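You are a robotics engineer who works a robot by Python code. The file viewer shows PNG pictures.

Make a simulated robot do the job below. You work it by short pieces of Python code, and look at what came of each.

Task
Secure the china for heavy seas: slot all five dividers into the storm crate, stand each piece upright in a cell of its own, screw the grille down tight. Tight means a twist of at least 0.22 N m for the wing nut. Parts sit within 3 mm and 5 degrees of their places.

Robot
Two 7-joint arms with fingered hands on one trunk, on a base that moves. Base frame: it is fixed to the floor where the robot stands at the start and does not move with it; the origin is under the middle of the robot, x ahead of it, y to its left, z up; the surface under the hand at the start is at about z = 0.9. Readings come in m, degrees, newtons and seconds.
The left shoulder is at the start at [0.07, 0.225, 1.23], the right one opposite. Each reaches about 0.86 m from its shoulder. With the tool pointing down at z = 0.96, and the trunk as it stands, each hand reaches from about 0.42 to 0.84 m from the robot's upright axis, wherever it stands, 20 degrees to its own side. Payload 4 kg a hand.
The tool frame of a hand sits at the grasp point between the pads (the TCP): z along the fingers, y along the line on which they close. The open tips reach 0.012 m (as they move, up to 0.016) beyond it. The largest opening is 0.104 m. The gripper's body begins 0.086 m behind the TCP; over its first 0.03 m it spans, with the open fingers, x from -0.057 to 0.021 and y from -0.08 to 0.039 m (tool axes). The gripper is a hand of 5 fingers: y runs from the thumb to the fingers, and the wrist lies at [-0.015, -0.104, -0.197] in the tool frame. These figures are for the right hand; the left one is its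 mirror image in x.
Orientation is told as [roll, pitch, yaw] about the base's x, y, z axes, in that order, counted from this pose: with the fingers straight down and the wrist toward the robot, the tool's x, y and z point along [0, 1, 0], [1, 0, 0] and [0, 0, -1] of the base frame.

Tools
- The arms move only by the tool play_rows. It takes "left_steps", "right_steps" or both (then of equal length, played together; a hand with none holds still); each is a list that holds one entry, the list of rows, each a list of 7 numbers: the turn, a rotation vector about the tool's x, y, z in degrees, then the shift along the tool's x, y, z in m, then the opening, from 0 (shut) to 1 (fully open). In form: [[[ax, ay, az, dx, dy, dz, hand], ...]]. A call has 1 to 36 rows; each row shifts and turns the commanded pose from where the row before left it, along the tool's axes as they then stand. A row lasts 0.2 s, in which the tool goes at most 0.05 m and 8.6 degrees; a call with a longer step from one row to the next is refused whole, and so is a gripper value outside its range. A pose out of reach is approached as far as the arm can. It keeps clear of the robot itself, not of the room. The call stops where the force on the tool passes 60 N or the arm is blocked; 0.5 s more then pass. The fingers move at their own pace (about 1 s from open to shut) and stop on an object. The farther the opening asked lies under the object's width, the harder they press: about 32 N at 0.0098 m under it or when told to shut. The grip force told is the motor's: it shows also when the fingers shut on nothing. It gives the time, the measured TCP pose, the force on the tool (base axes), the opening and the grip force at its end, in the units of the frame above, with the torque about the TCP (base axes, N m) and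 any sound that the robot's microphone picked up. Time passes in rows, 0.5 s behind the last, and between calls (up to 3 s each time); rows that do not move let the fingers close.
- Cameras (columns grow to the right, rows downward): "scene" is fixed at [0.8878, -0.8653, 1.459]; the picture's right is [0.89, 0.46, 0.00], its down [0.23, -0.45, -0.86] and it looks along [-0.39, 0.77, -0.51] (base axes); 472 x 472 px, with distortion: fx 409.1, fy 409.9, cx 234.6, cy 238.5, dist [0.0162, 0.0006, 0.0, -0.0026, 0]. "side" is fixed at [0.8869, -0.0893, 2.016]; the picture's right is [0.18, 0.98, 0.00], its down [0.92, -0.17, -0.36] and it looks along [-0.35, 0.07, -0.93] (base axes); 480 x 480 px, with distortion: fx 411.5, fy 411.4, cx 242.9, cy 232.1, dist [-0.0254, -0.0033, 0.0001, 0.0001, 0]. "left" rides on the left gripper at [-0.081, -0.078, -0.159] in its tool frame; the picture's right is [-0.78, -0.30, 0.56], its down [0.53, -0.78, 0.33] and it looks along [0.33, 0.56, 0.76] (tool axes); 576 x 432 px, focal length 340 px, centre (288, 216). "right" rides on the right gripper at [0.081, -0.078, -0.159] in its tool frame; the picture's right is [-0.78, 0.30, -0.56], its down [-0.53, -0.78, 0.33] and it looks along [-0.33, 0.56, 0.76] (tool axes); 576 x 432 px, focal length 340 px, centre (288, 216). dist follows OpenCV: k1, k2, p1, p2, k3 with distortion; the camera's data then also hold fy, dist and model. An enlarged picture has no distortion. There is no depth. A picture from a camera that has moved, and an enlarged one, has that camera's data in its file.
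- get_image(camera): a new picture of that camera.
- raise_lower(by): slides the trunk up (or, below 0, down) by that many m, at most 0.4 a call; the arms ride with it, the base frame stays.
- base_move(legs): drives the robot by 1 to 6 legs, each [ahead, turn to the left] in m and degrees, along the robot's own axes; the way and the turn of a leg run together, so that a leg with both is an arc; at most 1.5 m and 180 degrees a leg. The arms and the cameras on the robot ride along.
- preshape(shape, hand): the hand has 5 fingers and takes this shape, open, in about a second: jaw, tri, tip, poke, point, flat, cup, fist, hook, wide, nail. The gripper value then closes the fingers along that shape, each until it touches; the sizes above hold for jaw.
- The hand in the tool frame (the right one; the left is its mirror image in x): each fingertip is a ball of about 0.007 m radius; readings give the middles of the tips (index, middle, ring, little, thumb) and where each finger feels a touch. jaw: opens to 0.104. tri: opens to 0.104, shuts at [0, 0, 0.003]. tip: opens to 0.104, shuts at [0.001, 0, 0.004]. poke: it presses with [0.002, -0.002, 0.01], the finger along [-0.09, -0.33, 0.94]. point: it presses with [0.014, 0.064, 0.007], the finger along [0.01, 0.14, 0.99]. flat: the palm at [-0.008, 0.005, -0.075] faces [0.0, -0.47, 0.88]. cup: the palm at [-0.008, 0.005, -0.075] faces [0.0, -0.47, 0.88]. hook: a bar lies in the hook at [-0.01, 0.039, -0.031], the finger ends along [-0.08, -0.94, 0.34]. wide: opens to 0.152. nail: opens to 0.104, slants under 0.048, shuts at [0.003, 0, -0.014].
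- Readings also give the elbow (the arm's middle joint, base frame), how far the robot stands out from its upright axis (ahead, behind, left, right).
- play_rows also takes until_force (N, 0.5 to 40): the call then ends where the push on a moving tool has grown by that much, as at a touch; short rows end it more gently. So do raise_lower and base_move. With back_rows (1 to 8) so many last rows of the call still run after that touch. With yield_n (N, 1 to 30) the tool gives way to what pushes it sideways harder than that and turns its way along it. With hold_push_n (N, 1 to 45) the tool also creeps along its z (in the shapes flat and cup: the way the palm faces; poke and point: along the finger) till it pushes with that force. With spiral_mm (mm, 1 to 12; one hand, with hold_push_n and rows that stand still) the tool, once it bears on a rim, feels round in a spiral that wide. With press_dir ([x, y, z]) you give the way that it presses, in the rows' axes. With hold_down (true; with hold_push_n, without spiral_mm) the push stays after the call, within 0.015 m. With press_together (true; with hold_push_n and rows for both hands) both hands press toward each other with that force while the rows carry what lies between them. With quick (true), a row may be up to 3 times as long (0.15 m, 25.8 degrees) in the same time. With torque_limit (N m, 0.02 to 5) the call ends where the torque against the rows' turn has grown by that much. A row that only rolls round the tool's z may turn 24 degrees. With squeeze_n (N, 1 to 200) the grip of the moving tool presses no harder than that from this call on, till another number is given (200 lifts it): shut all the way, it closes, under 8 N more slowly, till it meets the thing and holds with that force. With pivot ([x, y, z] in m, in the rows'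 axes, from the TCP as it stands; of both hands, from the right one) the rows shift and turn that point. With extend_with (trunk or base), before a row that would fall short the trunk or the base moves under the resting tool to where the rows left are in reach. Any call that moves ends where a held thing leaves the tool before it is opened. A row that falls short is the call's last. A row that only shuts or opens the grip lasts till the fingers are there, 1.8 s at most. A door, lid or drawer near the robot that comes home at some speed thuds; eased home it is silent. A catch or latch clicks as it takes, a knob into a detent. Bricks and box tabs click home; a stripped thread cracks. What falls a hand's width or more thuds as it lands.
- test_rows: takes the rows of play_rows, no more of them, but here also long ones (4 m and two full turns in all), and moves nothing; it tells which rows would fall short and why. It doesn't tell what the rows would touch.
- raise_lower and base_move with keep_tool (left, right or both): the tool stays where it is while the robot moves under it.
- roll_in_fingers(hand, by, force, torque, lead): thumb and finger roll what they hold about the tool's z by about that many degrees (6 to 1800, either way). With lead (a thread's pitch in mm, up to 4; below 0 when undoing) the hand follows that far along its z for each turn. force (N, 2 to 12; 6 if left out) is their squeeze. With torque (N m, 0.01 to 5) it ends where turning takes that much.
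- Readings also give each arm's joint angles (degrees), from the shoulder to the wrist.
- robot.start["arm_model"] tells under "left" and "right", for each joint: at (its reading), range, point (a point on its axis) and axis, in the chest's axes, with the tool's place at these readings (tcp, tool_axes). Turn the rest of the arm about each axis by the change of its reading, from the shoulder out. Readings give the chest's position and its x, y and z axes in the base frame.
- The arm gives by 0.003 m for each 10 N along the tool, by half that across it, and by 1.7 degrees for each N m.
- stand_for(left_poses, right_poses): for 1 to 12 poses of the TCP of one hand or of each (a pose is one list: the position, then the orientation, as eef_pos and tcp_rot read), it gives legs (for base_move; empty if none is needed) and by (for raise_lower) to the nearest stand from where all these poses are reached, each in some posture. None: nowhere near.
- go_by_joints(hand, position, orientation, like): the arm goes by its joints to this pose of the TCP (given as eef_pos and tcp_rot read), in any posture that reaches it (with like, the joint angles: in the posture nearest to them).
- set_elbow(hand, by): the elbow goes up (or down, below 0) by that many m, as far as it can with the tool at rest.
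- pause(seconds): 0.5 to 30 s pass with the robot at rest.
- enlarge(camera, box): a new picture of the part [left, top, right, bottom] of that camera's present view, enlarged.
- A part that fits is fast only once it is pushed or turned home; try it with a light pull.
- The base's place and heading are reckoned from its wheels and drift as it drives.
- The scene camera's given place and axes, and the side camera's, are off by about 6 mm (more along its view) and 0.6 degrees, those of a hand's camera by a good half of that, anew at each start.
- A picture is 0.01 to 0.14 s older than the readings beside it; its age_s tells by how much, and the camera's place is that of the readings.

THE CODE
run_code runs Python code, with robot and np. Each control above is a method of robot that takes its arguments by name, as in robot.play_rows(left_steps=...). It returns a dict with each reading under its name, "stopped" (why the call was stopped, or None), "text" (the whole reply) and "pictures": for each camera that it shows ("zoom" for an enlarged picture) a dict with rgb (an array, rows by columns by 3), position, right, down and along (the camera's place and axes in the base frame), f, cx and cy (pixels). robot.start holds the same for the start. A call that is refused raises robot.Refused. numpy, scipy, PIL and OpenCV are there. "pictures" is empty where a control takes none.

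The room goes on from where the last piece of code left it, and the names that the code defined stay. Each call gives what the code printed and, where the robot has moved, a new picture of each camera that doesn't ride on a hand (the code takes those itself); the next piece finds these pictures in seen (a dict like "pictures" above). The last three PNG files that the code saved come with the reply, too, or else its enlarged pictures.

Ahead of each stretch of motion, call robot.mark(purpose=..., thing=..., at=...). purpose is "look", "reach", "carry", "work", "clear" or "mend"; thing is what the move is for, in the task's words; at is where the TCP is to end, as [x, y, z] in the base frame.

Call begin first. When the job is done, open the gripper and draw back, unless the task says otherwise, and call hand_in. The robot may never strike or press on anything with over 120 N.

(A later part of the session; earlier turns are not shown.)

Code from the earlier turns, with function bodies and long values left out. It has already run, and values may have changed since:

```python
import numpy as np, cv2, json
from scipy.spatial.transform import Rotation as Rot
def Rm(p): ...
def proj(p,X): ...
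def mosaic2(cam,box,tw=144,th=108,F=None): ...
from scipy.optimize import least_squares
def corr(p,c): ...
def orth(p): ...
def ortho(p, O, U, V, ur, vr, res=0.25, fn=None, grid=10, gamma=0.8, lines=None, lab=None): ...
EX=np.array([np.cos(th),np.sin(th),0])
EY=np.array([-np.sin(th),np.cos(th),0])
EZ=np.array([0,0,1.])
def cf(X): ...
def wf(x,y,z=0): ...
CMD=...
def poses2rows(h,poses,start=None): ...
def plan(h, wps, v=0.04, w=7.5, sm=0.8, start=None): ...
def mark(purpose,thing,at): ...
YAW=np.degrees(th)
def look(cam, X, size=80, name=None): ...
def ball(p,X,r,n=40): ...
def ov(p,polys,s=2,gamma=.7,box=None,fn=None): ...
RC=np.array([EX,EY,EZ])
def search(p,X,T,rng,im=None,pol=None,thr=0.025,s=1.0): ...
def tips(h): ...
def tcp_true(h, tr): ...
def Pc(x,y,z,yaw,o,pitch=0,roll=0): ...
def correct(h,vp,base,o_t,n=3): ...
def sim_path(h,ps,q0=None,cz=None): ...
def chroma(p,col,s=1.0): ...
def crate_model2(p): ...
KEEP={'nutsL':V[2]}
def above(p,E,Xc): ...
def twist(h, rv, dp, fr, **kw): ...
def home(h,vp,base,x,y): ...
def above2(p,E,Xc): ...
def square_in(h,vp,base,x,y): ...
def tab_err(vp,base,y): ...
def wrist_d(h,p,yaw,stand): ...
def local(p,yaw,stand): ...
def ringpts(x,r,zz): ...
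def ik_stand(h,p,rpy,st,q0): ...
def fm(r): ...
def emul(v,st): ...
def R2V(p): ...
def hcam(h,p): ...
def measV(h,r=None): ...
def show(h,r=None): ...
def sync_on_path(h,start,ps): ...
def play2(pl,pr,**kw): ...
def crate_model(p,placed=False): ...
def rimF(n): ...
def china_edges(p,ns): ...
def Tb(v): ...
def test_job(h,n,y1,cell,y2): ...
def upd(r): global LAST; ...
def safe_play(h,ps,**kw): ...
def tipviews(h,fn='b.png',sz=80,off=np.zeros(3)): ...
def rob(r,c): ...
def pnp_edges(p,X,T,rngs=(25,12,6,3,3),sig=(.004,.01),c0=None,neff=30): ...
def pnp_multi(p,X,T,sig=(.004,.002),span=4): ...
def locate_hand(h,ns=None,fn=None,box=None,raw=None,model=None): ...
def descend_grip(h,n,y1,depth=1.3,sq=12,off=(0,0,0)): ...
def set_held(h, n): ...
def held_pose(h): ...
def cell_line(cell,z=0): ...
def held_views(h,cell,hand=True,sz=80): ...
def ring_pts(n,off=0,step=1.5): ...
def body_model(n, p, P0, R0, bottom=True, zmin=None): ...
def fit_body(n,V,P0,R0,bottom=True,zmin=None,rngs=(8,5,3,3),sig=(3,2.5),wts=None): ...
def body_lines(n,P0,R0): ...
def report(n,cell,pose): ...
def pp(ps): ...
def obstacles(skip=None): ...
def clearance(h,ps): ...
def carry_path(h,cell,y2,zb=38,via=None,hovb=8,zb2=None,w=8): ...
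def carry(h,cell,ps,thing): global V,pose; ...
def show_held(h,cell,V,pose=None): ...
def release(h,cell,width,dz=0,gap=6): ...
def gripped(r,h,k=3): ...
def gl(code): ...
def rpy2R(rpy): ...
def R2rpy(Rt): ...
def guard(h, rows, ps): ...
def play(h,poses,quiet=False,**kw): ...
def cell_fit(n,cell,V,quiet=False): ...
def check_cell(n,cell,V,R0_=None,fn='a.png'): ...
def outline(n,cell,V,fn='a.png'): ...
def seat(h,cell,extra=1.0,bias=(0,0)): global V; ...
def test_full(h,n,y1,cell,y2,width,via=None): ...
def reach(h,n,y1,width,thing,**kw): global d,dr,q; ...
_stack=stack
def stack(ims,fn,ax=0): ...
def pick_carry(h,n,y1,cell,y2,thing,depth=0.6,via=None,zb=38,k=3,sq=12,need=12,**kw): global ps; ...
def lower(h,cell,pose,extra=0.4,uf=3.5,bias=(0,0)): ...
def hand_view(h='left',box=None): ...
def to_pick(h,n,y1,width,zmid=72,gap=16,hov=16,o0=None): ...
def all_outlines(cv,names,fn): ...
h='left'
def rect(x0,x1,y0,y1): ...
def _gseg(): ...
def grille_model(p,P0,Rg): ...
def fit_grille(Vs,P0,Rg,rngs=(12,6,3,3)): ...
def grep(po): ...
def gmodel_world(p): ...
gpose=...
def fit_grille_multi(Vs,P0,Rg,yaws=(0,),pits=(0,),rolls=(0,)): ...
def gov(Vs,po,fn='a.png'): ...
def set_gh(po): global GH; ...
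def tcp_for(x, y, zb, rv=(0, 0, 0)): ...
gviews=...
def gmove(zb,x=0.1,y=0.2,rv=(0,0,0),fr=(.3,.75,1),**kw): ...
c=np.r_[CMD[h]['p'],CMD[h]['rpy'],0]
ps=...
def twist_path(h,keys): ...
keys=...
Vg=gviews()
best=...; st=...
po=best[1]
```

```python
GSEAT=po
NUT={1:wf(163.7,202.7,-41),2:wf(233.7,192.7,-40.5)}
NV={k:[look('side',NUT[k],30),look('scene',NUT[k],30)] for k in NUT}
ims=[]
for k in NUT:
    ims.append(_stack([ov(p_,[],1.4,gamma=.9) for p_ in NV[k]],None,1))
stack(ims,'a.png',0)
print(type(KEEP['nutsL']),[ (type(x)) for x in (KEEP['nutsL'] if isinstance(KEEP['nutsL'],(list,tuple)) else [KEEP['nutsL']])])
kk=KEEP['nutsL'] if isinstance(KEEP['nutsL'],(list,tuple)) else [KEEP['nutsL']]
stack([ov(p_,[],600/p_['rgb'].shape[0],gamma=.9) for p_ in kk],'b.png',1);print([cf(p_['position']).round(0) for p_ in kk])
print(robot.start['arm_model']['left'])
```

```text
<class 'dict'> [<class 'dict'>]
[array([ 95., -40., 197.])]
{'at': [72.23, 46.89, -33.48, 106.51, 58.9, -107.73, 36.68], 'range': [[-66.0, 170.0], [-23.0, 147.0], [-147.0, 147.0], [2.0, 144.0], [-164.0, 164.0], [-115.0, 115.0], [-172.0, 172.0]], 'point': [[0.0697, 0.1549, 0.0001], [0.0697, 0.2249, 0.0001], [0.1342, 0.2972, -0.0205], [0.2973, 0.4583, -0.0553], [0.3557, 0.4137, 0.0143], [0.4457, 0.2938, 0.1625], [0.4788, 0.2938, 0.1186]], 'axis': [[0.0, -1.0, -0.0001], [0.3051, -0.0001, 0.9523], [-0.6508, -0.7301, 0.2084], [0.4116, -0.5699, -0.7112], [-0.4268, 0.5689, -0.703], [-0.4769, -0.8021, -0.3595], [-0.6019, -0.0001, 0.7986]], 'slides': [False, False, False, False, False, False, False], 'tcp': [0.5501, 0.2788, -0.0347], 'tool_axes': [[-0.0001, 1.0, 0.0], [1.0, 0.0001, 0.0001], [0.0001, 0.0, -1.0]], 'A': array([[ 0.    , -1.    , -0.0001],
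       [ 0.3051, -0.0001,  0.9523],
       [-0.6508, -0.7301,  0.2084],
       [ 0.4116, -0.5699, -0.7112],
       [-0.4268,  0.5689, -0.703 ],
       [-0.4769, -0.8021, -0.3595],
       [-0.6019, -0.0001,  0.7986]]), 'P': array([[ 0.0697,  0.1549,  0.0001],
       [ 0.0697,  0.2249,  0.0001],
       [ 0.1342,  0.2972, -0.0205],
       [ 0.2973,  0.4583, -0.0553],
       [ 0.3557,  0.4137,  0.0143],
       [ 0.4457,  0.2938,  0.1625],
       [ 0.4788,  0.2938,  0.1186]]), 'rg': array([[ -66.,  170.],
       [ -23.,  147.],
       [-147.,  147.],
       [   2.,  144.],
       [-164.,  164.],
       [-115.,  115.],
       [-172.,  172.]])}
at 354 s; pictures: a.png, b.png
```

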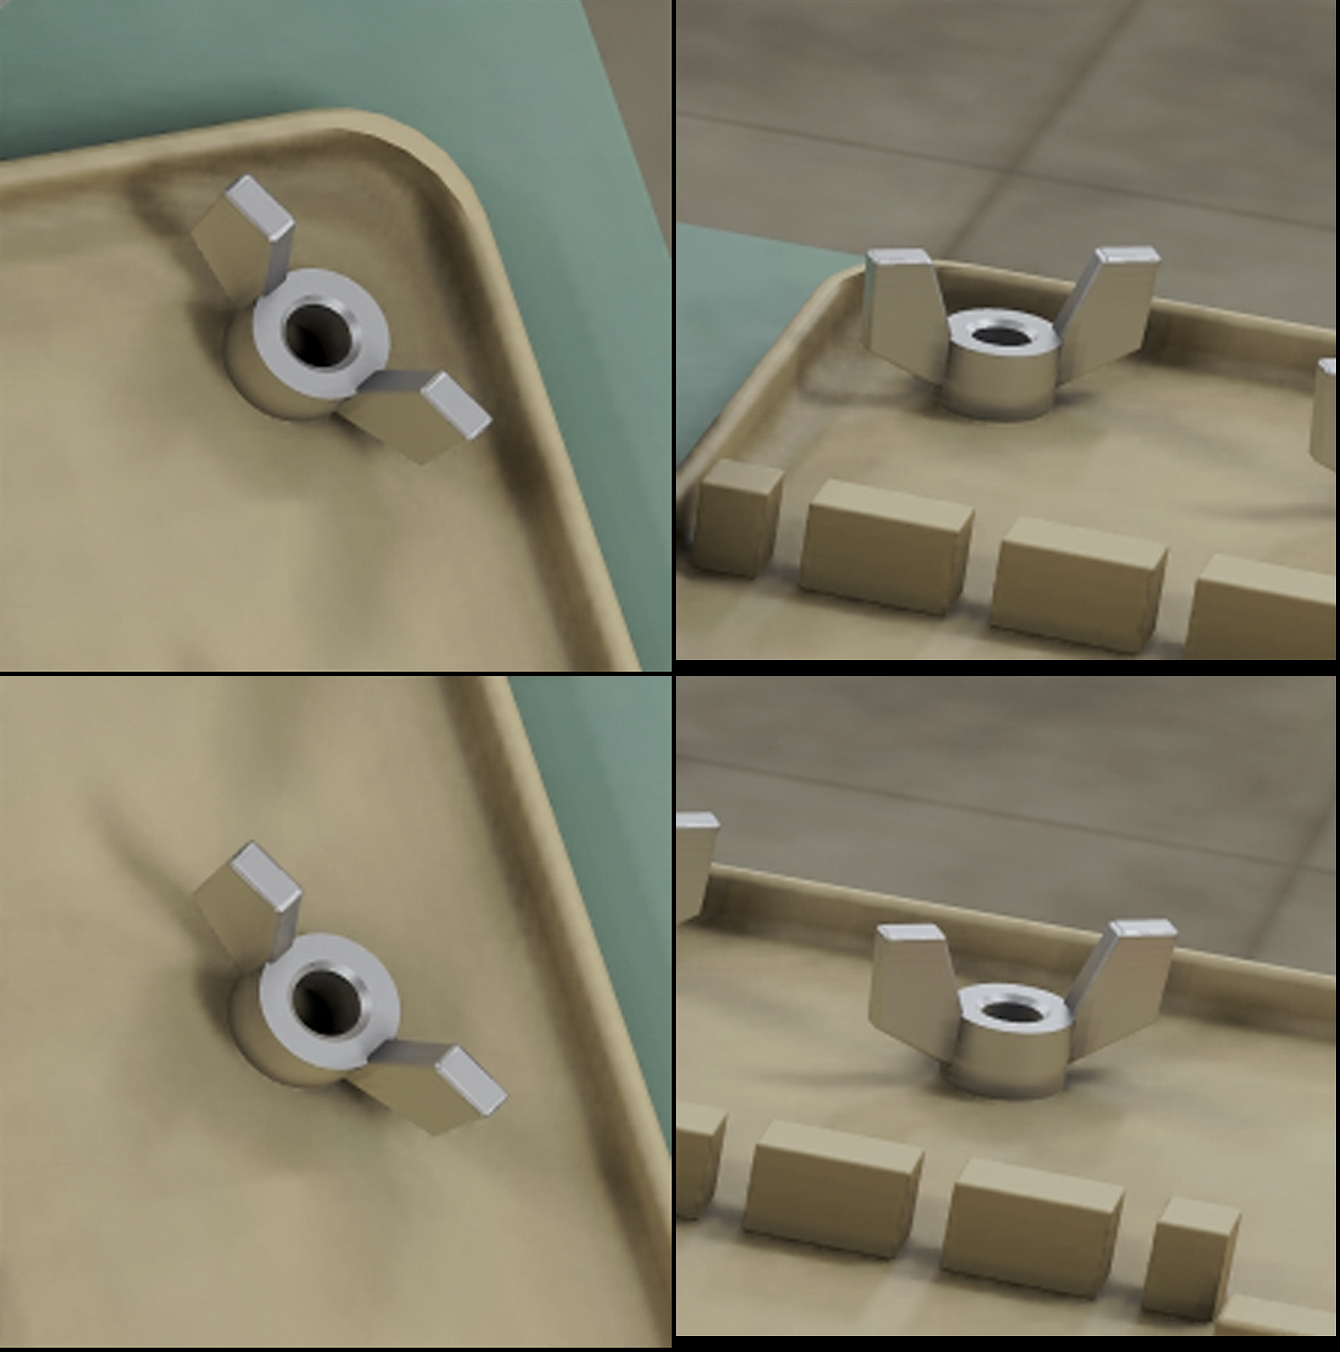

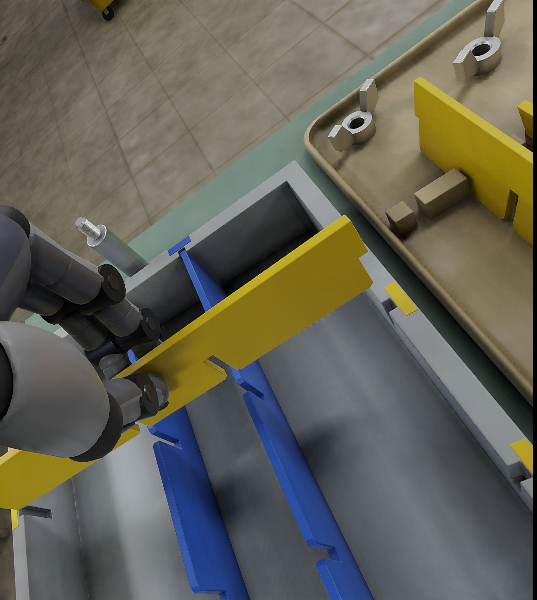

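```python
pts={1:[((321,333),(327,331)),((236,185),(192,256)),((283,231),(252,256)),((432,382),(423,254)),((481,429),(482,254))],
     2:[((330,325),(338,331)),((241,174),(203,256)),((290,225),(264,256)),((447,381),(437,252)),((497,430),(497,252))]}
def tri2(ps_,uvs):
    A=np.zeros((3,3));b=np.zeros(3)
    for p,(u,v_) in zip(ps_,uvs):
        dd=p['along']+p['right']*(u-p['cx'])/p['f']+p['down']*(v_-p['cy'])/p['f'];dd/=np.linalg.norm(dd);M=np.eye(3)-np.outer(dd,dd);A+=M;b+=M@p['position']
    return np.linalg.solve(A,b)
NP={}
for k in pts:
    X=np.array([cf(tri2(NV[k],[(np.array(a_)+.5)/1.4-.5,(np.array(b_)+.5)/1.4-.5])) for a_,b_ in pts[k]]);print(k,X.round(2));w=X[4]-X[1];ang=np.degrees(np.arctan2(w[1],w[0]));print('span',np.linalg.norm(w).round(2),'inner',np.linalg.norm(X[3]-X[2]).round(2),'ang',ang.round(1),'mid',X[1:].mean(0).round(2));NP[k]=(X[0],ang)
ims=[]
for k in NP:
    c_,ang=NP[k];U=np.cos(np.radians(ang))*EX+np.sin(np.radians(ang))*EY
    ims.append(ortho(NV[k][1],wf(*c_),U,-EZ,(-28,28),(-20,16),.07,grid=5))
stack(ims,'a.png',1);
```

```text
1 [[163.77 202.72 -39.89]
 [144.64 192.23 -27.57]
 [152.27 196.32 -27.47]
 [175.23 209.03 -27.47]
 [182.78 213.32 -27.49]]
span 43.59 inner 26.25 ang 28.9 mid [163.73 202.72 -27.5 ]
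2 [[233.47 192.84 -39.97]
 [214.3  182.16 -27.72]
 [222.07 186.23 -27.66]
 [244.72 199.54 -27.68]
 [252.23 203.8  -27.73]]
span 43.66 inner 26.27 ang 29.7 mid [233.33 192.93 -27.7 ]
at 354 s; pictures: a.png
```

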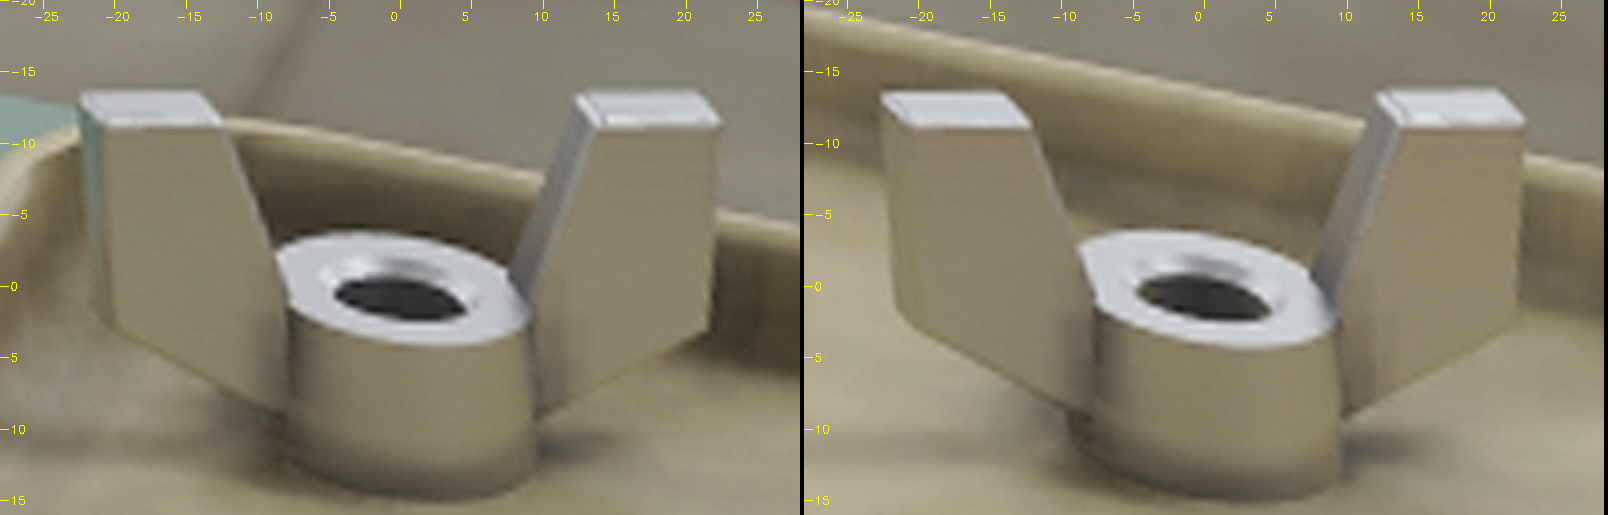

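```python
tS=look('side',wf(190,200,-40),50);tC=look('scene',wf(190,200,-40),55)
stack([ortho(p_,wf(0,0,-40),EY,EX,(165,240),(120,275),.17) for p_ in(tS,tC)],'a.png',1)
def yaw_range(h,x,y,z,y0,start=None):
    # go to the pose at yaw y0, then turn right in steps; tell the first row that falls short
    c=np.r_[CMD[h]['p'],CMD[h]['rpy'],.5];e=Pc(x,y,z,y0,.5);up_=c+[0,0,.04,0,0,0,0]
    ps=[up_]+([] if start is None else list(start))+[e+[0,0,.03,0,0,0,0],e];n0=len(ps)
    ps+=[Pc(x,y,z,y0-15*i,.5) for i in range(1,25)]
    t=robot.test_rows(**{h+'_steps':[poses2rows(h,np.array(ps))]})['text'].split('\n')[0]
    import re
    m=re.search(r'short: row ([\d, ]+)\((.*?);',t)
    if not m: return t[:60]
    rows=[int(a) for a in m.group(1).replace(' ','').split(',')];return 'short at',[('pre%d'%a if a<=n0 else y0-15*(a-n0)) for a in rows][:4],m.group(2)
for yy in(185,-185):
    for y0 in(120,90,60,30): print('left',yy,y0,yaw_range('left',0,yy,65,y0,start=[Pc(164,203,20,28,.5),Pc(164,203,-30,28,.5),Pc(164,203,80,28,.5)]))
```

```text
left 185 120 ('short at', [-210, -225, -240], 'row 28: joint 6, 7 at its end (1 is at the shoulder)')
left 185 90 ('short at', [-210, -225, -240, -255], 'row 26: joint 6, 7 at its end (1 is at the shoulder)')
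left 185 60 ('short at', [-210, -225, -240, -255], 'row 24: joint 6, 7 at its end (1 is at the shoulder)')
left 185 30 ('short at', [-210, -225, -240, -255], 'row 22: joint 6, 7 at its end (1 is at the shoulder)')
left -185 120 ('short at', ['pre5', 'pre6', 105], "row 5: the arm would meet the robot's body")
left -185 90 ('short at', [-270], 'row 30: joint 6, 7 at its end (1 is at the shoulder)')
left -185 60 ('short at', [-270, -285, -300], 'row 28: joint 6, 7 at its end (1 is at the shoulder)')
left -185 30 ('short at', [-270, -285, -300, -315], 'row 26: joint 6, 7 at its end (1 is at the shoulder)')
at 354 s; pictures: scene, side, a.png
```

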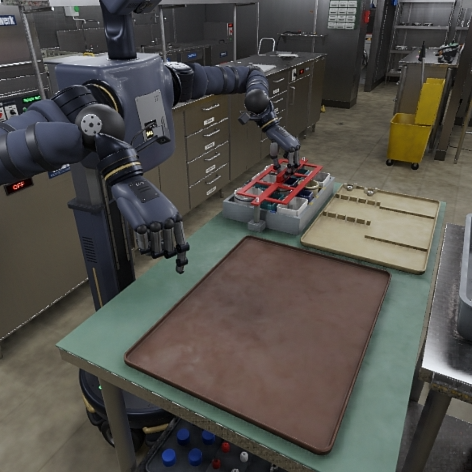

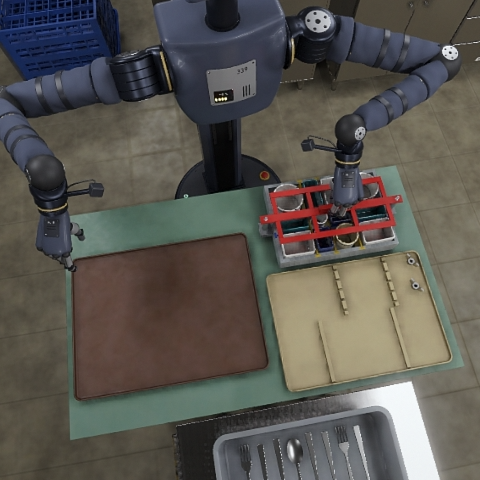

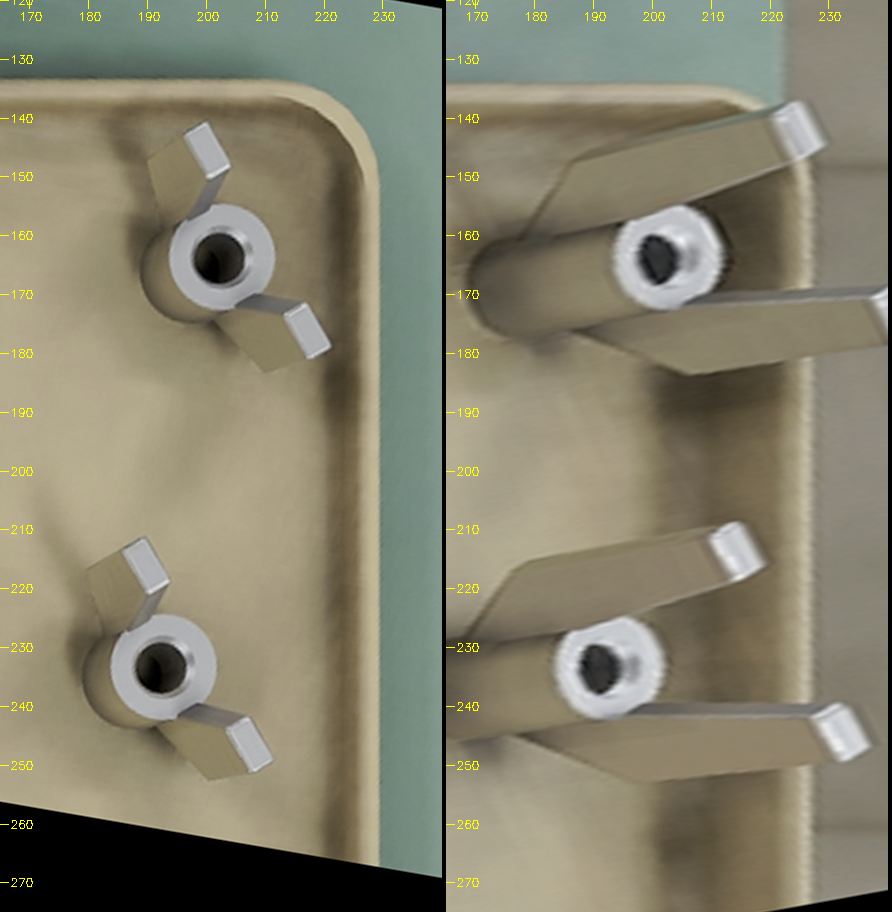

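```python
g=np.r_[CMD[h]['p'],CMD[h]['rpy'],28/104];mark('clear','grille',wf(1,0,80));r=play(h,[g])
NY={k:NP[k][1]+YAW for k in NP};NC={1:np.array([163.75,202.72,-39.9]),2:np.array([233.4,192.9,-40.05])}
c=cf(CMD[h]['p']);a=NC[1]
ps=plan(h,[(wf(c[0],c[1],c[2]+26),None,None,.016),(wf(c[0]+35,c[1]+45,92),[0,0,0],.5,.035),(wf(a[0]-25,a[1]-30,70),[0,0,NY[1]],.9,.04),(wf(a[0],a[1],34),None,1.,.025)])
mark('reach','wing nut',wf(a[0],a[1],-29));r=safe_play(h,ps)
if r is not None and not r['stopped']:
    r=upd(robot.preshape(shape='tip',hand='left'));CMD[h]['o']=1.
    ps=plan(h,[(wf(a[0],a[1],8),None,60/104,.02),(wf(a[0],a[1],-11),None,None,.012)]);r=safe_play(h,ps);print(r['left_fingertips'])
def nut_model():
    t=np.linspace(0,2*np.pi,48,endpoint=False);k=abs(np.sin(t))>.33;P=[np.c_[8.7*np.cos(t),8.7*np.sin(t),0*t][k]];N=[np.c_[np.cos(t),np.sin(t),0*t][k]]
    for s in(1,-1):
        u=np.linspace(13.6,21.4,8)
        for w in(1,-1): P.append(np.c_[s*u,np.full(8,2.15*w),np.full(8,12.3)]);N.append(np.tile([0,w,0],(8,1)))
        u=np.linspace(-1.5,1.5,4);P.append(np.c_[np.full(4,s*21.9),u,np.full(4,12.3)]);N.append(np.tile([s,0,0],(4,1)));P.append(np.c_[np.full(4,s*13.),u,np.full(4,12.3)]);N.append(np.tile([-s,0,0],(4,1)))
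    return np.vstack(P),np.vstack(N).astype(float)
NM,NN=nut_model();NT=np.cross([0,0,1.],NN)
def nut_lines(P0,Rn):
    t=np.linspace(0,2*np.pi,60);L=[NM,np.c_[9.3*np.cos(t),9.3*np.sin(t),0*t-10.4],np.c_[4.2*np.cos(t),4.2*np.sin(t),0*t-1]]
    for s in(1,-1):
        for w in(1,-1): L.append(np.linspace((s*21.9,2.15*w,12.3),(s*21.5,2.15*w,-2),12))
    return [P0+x@Rn.T/1000 for x in L]
def npose(k): return wf(*NC[k]),Rot.from_euler('z',NY[k],degrees=True).as_matrix()
def nuts_world(p,ks=(1,2)):
    X=[];T=[]
    for k in ks: P0,Rn=npose(k);X.append(P0+NM@Rn.T/1000);T.append(NT@Rn.T)
    return np.vstack(X),np.vstack(T)
q,d,dr=locate_hand(h,fn='a.png',model=nuts_world)
T_=tips(h)[[0,4]]+d/1000;stack([ov(p_,[ball(p_,t,.007) for t in T_]+nut_lines(*npose(1)),1.6,gamma=.7) for p_ in(look('scene',wf(a[0],a[1],-25),45),look('side',wf(a[0],a[1],-25),45))],'b.png',1);
```

```text
left t 355.2 cmd(crate) [ 1.2 -0.7 48.4] [-0.85 -1.78 -7.05] dev [ 1.  -1.8 -0.9] [ 0.1 -0.2  0.1] F [0.0, -0.3, 0.3] M [0.0, 0.02, 0.02] w 0.0282 grip 0.0 touch None  [('left_mean force', [0.08, 0.04, 0.47])] []
left t 358.1 cmd(crate) [163.7 202.7  34. ] [ 0.    0.   28.11] dev [ 0.9 -1.5  0.8] [-0.2 -0.1 -0. ] F [0.7, -0.5, -0.3] M [-0.03, 0.01, 0.0] w 0.1004 grip 0.0 touch None  [] []
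left t 361.1 cmd(crate) [163.7 202.7 -11. ] [ 0.    0.   28.11] dev [ 2.6 -0.8  0.3] [-0.1 -0.2 -0. ] F [-0.5, -0.8, 0.3] M [-0.01, 0.0, -0.01] w 0.0597 grip 0.0 touch None  [] []
[[-0.0007, 0.0352, 0.0044], [0.0088, -0.0035, -0.0469], [0.0252, -0.0065, -0.0559], [0.0369, -0.0084, -0.0624], [-0.0003, -0.0373, 0.003]]
locate (147, 0.66) cam corr [-1.6  2.6 -1.4] [ 0.    0.   -0.01] true-cmd [ 0.7  1.7 -1.1] [-0.09 -0.34 -0.09]
at 361 s; pictures: scene, side, a.png, b.png
```

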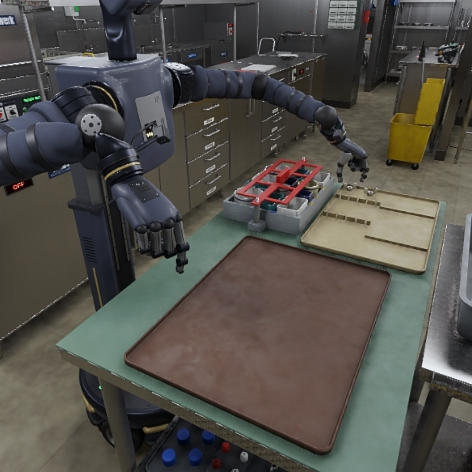

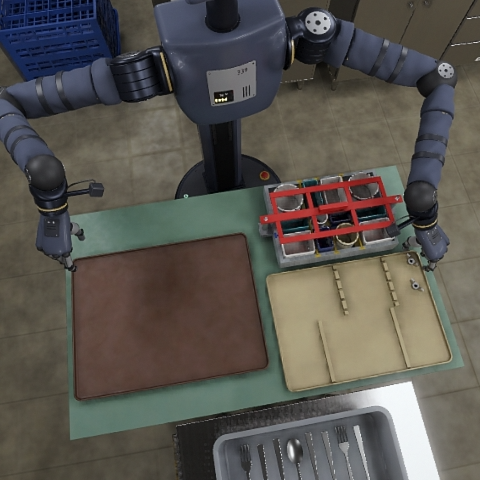

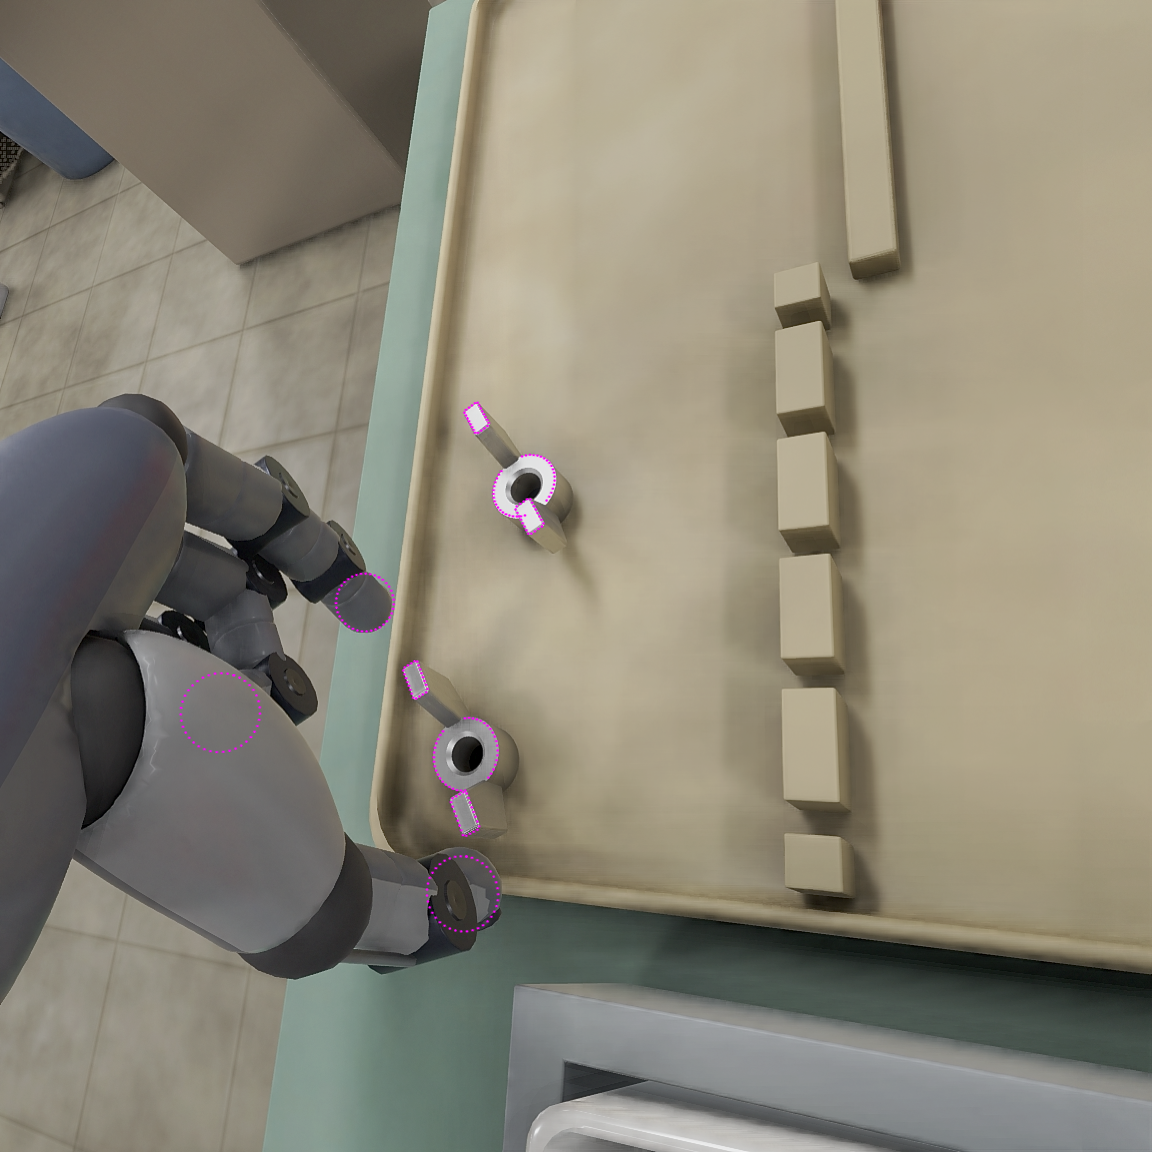

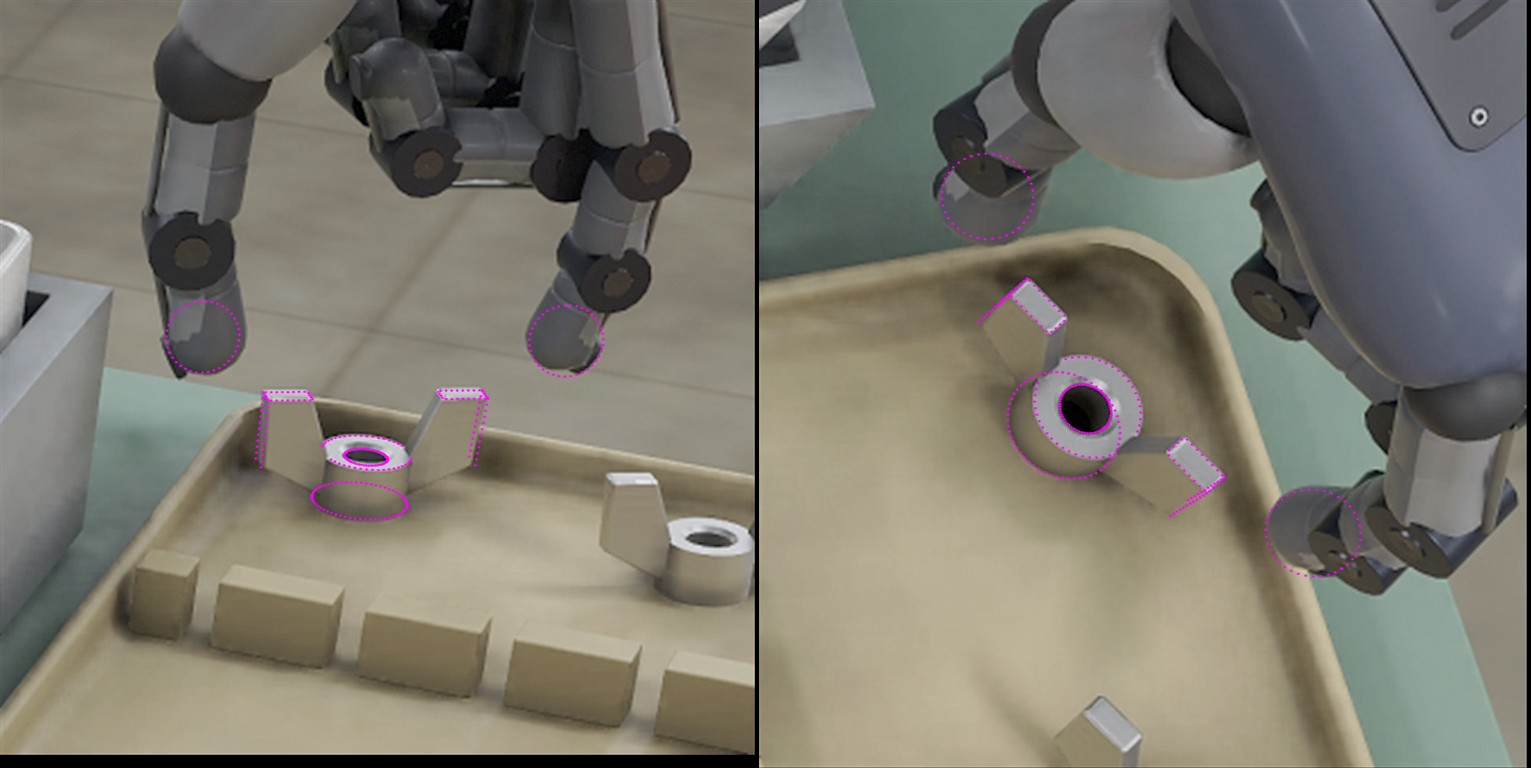

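```python
def pick_nut(k,z=-28.5,sq=7):
    a=NC[k];u=np.array([np.cos(np.radians(NP[k][1])),np.sin(np.radians(NP[k][1]))]);xy=a[:2]+.5*u;c=cf(CMD['left']['p'])
    ps=np.array([Pc(*(c[:2]+(xy-c[:2])*s),c[2]+(z-c[2])*sz,NY[k],55/104) for s,sz in((.7,.12),(1,.35),(1,.65),(1,.9),(1,1))]);r=play('left',ps,until_force=3)
    if r['stopped'] or r.get('left_touch'): return r
    g=ps[-1].copy();g[6]=0;r=play('left',[g],squeeze_n=sq)
    if not gripped(r,'left',2) or r['left_grip_force']<sq-1.5: r=play('left',[g,g],squeeze_n=sq)
    print(r['left_fingertips']);return r
def fit_nut(Vs,P0,Rn,sig=(2,3),rngs=(8,5,3,3)):
    v=np.zeros(6);pose_=lambda v:(P0+v[:3]/1000,Rot.from_rotvec(np.radians(v[3:])).as_matrix()@Rn)
    for rng in rngs:
        Pv,Rv=pose_(v);obs=[]
        for p in Vs:
            sc=p['f']/np.linalg.norm(p['position']-Pv)/1000;ok,m,nn=search(p,Pv+NM@Rv.T/1000,NT@Rv.T,max(3,int(round(rng*sc/5))),thr=.04,s=max(1,sc/5));obs.append((p,NM[ok],m[ok],nn[ok],sc))
        def e(v):
            Pv,Rv=pose_(v);return [((proj(p,Pv+X@Rv.T/1000)-m)*nn).sum(1)/sc for p,X,m,nn,sc in obs]
        v=least_squares(lambda v:np.concatenate([rob(x/.25,max(.7,rng/4))*np.sqrt(25/max(25,len(x))) for x in e(v)]+[v[:3]/sig[0],v[3:]/sig[1]]),v).x
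    return pose_(v),v,[(int((abs(x)<.35).sum()),len(x)) for x in e(v)]
def nut_views(X,hand=True,sz=30):
    Vs=[look('side',X,sz),look('scene',X,sz)]
    if hand: Vs.append(hcam('left',orth(robot.enlarge(camera='left',box=[270,255,430,375])['pictures']['zoom'])))
    return Vs
def show_nut(Vs,po,fn='a.png',extra=[]): stack([ov(p_,nut_lines(*po)+extra,580/p_['rgb'].shape[0],gamma=.8) for p_ in Vs],fn,1)
CMD[h]['p']+=d/1000
r=pick_nut(1)
Vn=nut_views(npose(1)[0]+EZ*.005);po,v_,st=fit_nut(Vn[:2],*npose(1));print(v_.round(2),st);show_nut(Vn,po)
```

```text
left t 362.4 cmd(crate) [164.2 203.  -28.5] [ 0.    0.   28.11] dev [ 1.2 -1.7  1.2] [-0.1 -0.2 -0. ] F [0.2, 0.2, -0.7] M [-0.01, 0.03, 0.0] w 0.0567 grip 0.1 touch None  [] []
left t 363.9 cmd(crate) [164.2 203.  -28.5] [ 0.    0.   28.11] dev [ 1.1 -1.8  1.1] [-0.1 -0.2 -0. ] F [0.2, 0.4, 0.3] M [-0.02, -0.01, 0.01] w 0.0382 grip 7.4 touch [[-0.0003, 0.0204, 0.0039], None, None, None, [-0.0003, -0.0215, 0.0019]]  [('left_mean force', [-0.02, -0.01, -0.12])] []
[[-0.0001, 0.0263, 0.0042], [0.009, -0.0037, -0.0519], [0.0248, -0.0067, -0.0599], [0.0366, -0.0066, -0.0656], [0.0004, -0.0288, 0.0037]]
[-0.78 -0.09  0.34  0.29  0.47 -0.  ] [(51, 75), (64, 77)]
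at 364 s; pictures: scene, side, a.png
```

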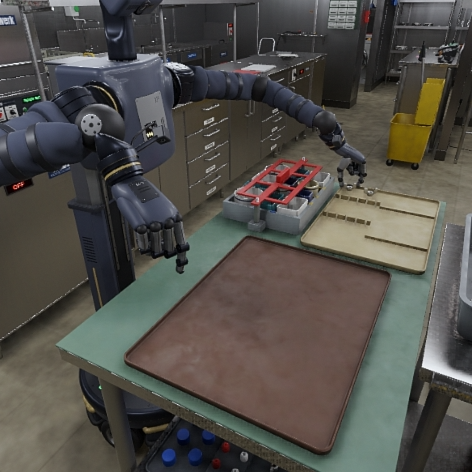

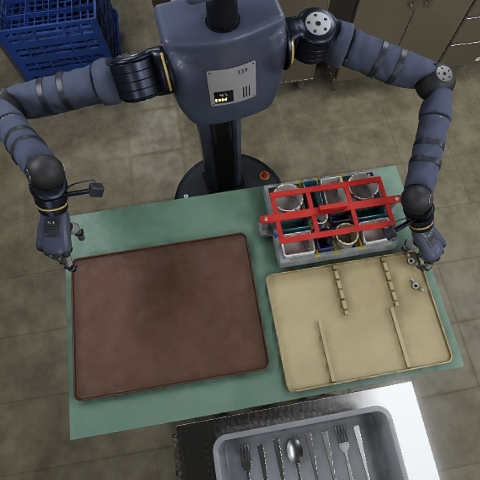

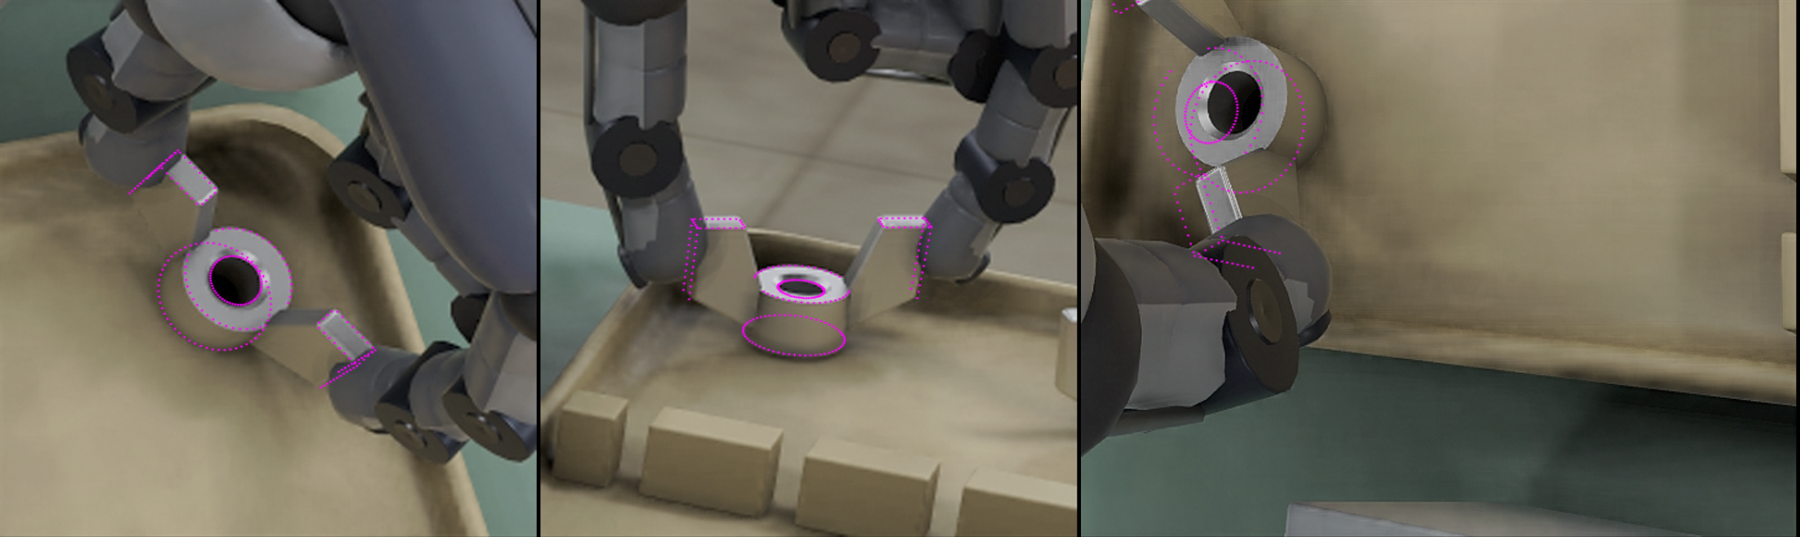

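```python
STUD={1:np.array([0.1,185.2]),2:np.array([0.1,-184.7])}
def set_nh(po):
    global NH
    Rt=rpy2R(CMD['left']['rpy']);NH=dict(p=Rt.T@(po[0]-CMD['left']['p']),R=Rt.T@po[1])
def held_nut(): Rt=rpy2R(CMD['left']['rpy']);return CMD['left']['p']+Rt@NH['p'],Rt@NH['R']
def nrep(po,k):
    P,Rn=po;b=cf(P-Rn[:,2]*.0104);z=RC@Rn[:,2];print('hub top',cf(P).round(2),'bottom off',(b[:2]-STUD[k]).round(2),'z',b[2].round(2),'tilt(x,y) deg',np.degrees(z[:2]).round(1),'wing yaw',round(np.degrees(np.arctan2(Rn[1,0],Rn[0,0])),1));return b[:2]-STUD[k],b[2],np.degrees(z[:2])
def nut_views(X,hand=True,sz=30):
    Vs=[look('side',X,sz),look('scene',X,sz)]
    if hand: Vs.append(hcam('left',orth(robot.enlarge(camera='left',box=[215,200,415,350])['pictures']['zoom'])))
    return Vs
def stud_lines(k):
    t=np.linspace(0,2*np.pi,40);return [np.array([wf(STUD[k][0]+3*np.cos(a_),STUD[k][1]+3*np.sin(a_),43.9) for a_ in t])]
def carry_nut(k,y2,zb=48.5,via=None):
    c=cf(CMD['left']['p']);y0=CMD['left']['rpy'][2];off=(rpy2R([0,0,y2])@NH['p'])@RC.T*1000;t=np.r_[STUD[k]-off[:2],zb+10.4-off[2]];u=(t-c)[:2];u/=np.linalg.norm(u)
    wp=[(wf(c[0],c[1],c[2]+14),None,None,.012),(wf(*(c[:2]+u*4),c[2]+75),[0,0,y0+(y2-y0)*.1],None,.028),(wf(*(c[:2]+u*50),t[2]+20),[0,0,y0+(y2-y0)*.3],None,.032)]
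    if via is not None: wp.append((wf(*via),[0,0,y0+(y2-y0)*.7],None,.04))
    wp+=[(wf(*(t[:2]-u*12),t[2]+18),[0,0,y2],None,.032),(wf(t[0],t[1],t[2]+8),None,None,.012),(wf(*t),None,None,.006)]
    return plan('left',wp)
set_nh(po);print(NH['p']*1000);ps=carry_nut(1,75.);pp(ps)
mark('carry','wing nut onto the left stud',wf(*STUD[1],65));r=safe_play(h,ps)
Vn=nut_views(held_nut()[0]-EZ*.003);po,v_,st=fit_nut(Vn[:2],*held_nut());print(v_.round(2),st);nrep(po,1);show_nut(Vn,po,extra=stud_lines(1))
```

```text
[ 0.2877 -1.23   11.0616]
[[164.18 202.96 -26.15   0.     0.    28.11   0.  ]
 [163.95 202.94 -16.66   0.     0.    28.39   0.  ]
 [162.98 202.84   3.07   0.     0.    29.53   0.  ]
 [159.74 202.51  28.75   0.     0.    31.66   0.  ]
 [148.79 201.39  53.64   0.     0.    34.89   0.  ]
 [129.   199.38  74.43   0.     0.    39.39   0.  ]
 [106.27 197.07  86.54   0.     0.    45.21   0.  ]
 [ 83.42 194.74  89.28   0.     0.    52.18   0.  ]
 [ 60.56 192.42  88.9    0.     0.    59.55   0.  ]
 [ 37.91 190.11  88.35   0.     0.    66.8    0.  ]
 [ 18.29 188.11  86.25   0.     0.    72.45   0.  ]
 [  6.1  186.87  81.12   0.     0.    74.76   0.  ]
 [  1.47 186.4   74.99   0.     0.    75.     0.  ]
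 [  0.68 186.32  71.12   0.     0.    75.     0.  ]
 [  0.68 186.32  69.96   0.     0.    75.     0.  ]]
left t 367.2 cmd(crate) [  0.7 186.3  70. ] [ 0.  0. 75.] dev [-0.6 -2.5  0.1] [-0.1  0.  -0.2] F [0.0, -0.2, -0.4] M [0.01, 0.0, -0.04] w 0.0381 grip 7.2 touch [[0.0, 0.021, 0.0041], None, None, None, [0.0001, -0.0216, 0.0022]]  [] []
[-0.51 -1.38  0.04 -0.37  1.08  1.77] [(48, 48), (38, 42)]
hub top [ -0.39 183.81  58.94] bottom off [-0.78 -1.49] z 48.54 tilt(x,y) deg [1.6 0.6] wing yaw 76.8
at 367 s; pictures: scene, side, a.png
```

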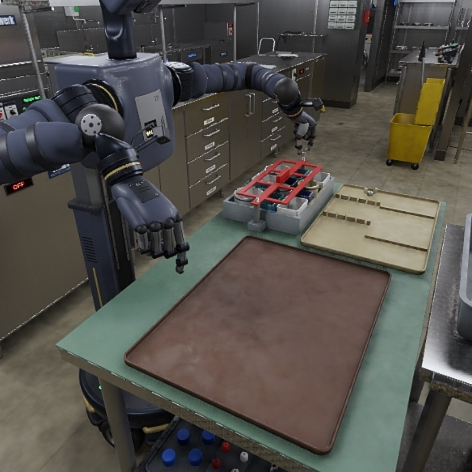

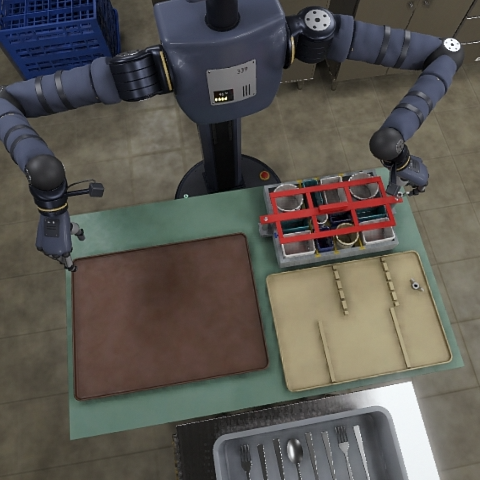

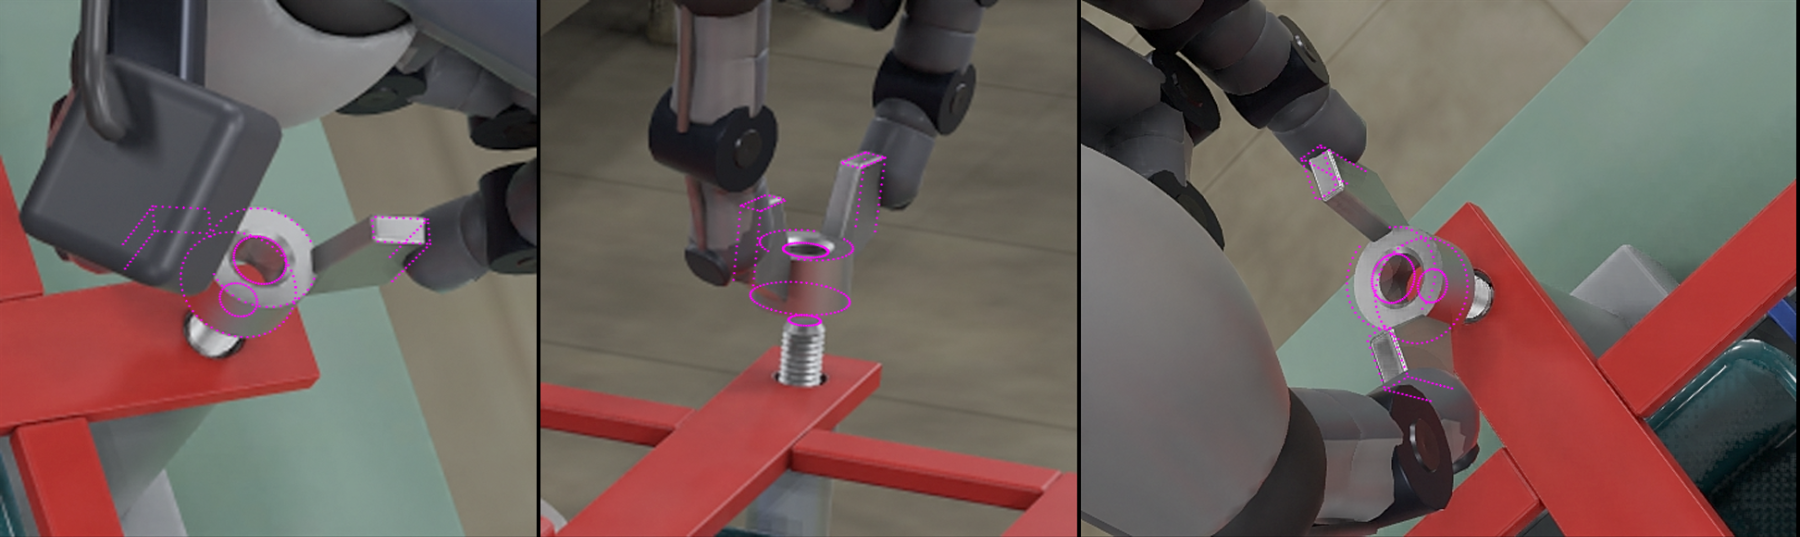

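```python
GPOSE=GSEAT
def grille_cam(rawp):
    p=hcam('left',rawp);X,T=gmodel_world(p);Xc,Tc=crate_model(p);k=np.array([abs(cf(x)[0])>107 or abs(cf(x)[1])>155 for x in Xc])
    cc,st=pnp_multi(p,np.vstack([X,Xc[k]]),np.vstack([T,Tc[k]]),sig=(.003,.001),span=2.5);return cc,st,p
def nut_all(k,po0,show=True):
    global Vn,TRUE
    raw=orth(mosaic2('left',[144,108,576,432],216,162));cc,st,p=grille_cam(raw);q=corr(p,cc);TRUE=tcp_true('left',q)
    print('hand',st,(cc[:3]*1000).round(1),'true tcp',cf(TRUE[0]).round(2),R2rpy(TRUE[1]).round(2),'cmd',cf(CMD['left']['p']).round(2))
    Vn=nut_views(po0[0]-EZ*.003);hz=Vn[2];Rw=Rm(q).T@Rm(hz);hz=dict(hz,position=q['position'],right=q['right'],down=q['down'],along=q['along']);Vn[2]=hz
    po,v_,st=fit_nut(Vn,*po0);print(st,end=' ');o=nrep(po,k)
    if show: show_nut(Vn,po,extra=stud_lines(k))
    return po,o
po,o=nut_all(1,po)
Rt=TRUE[1];print('in hand',(Rt.T@(po[0]-TRUE[0])*1000).round(2),np.degrees(Rt.T@po[1][:,2]).round(1))
```

```text
hand (246, 0.52) [-0.6  0.4  1. ] true tcp [  0.15 184.11  71.25] [ 0.03  0.14 74.83] cmd [  0.68 186.32  69.96]
[(47, 49), (37, 45), (70, 79)] hub top [ -0.46 183.74  58.9 ] bottom off [-0.7  -1.53] z 48.5 tilt(x,y) deg [0.7 0.4] wing yaw 75.7
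in hand [ 0.5  -0.49 12.36] [ -0.6   0.4 -57.3]
at 367 s; pictures: a.png
```

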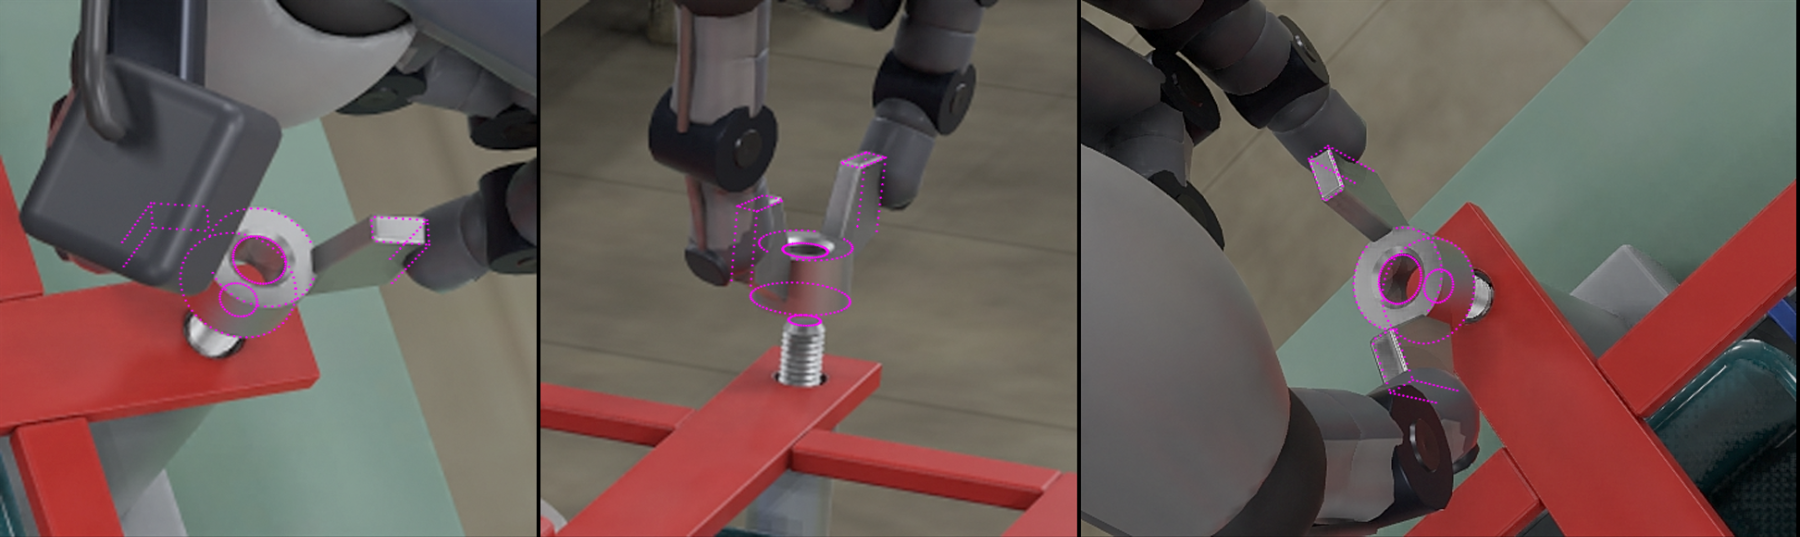

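```python
def set_on(k,po,o,uf=2):
    CMD['left']['p']=TRUE[0].copy();set_nh(po);dx,dy=-o[0];g=o[1]-43.9
    c=np.r_[CMD['left']['p'],CMD['left']['rpy'],0]
    ps=[c+np.r_[np.array([dx*s,dy*s,-z])@RC/1000,0,0,0,0] for s,z in((.7,.5),(1,1.5),(1,g-1.5),(1,g-.3),(1,g+.8),(1,g+1.8),(1,g+2.8),(1,g+3.8),(1,g+4.8))]
    return play('left',ps,until_force=uf)
mark('work','wing nut onto the left stud',wf(*STUD[1],63));r=set_on(1,po,o)
po,o=nut_all(1,held_nut())
```

```text
left t 369.8 cmd(crate) [  0.9 185.6  61.9] [ 0.  0. 75.] dev [ 0.3 -1.1 -1.2] [-0.1  0.  -0.2] F [-0.9, -1.1, -0.8] M [0.03, -0.03, -0.01] w 0.0379 grip 7.6 touch [[0.0002, 0.0208, 0.0033], None, None, None, [0.0, -0.0222, 0.0025]] | STOP stopped in row 9 (left hand): the force on the tool changed by as much as was asked; the commanded pose now lies on the row's line, as far along as the tool got [] []
hand (226, 0.58) [0.4 0.9 0. ] true tcp [  1.08 185.72  61.78] [ 0.02  0.07 74.81] cmd [  0.85 185.64  61.85]
[(50, 52), (39, 42), (65, 75)] hub top [  0.05 185.3   48.95] bottom off [-0.21  0.27] z 38.56 tilt(x,y) deg [ 0.9 -1. ] wing yaw 74.9
at 370 s; pictures: scene, side, a.png
```

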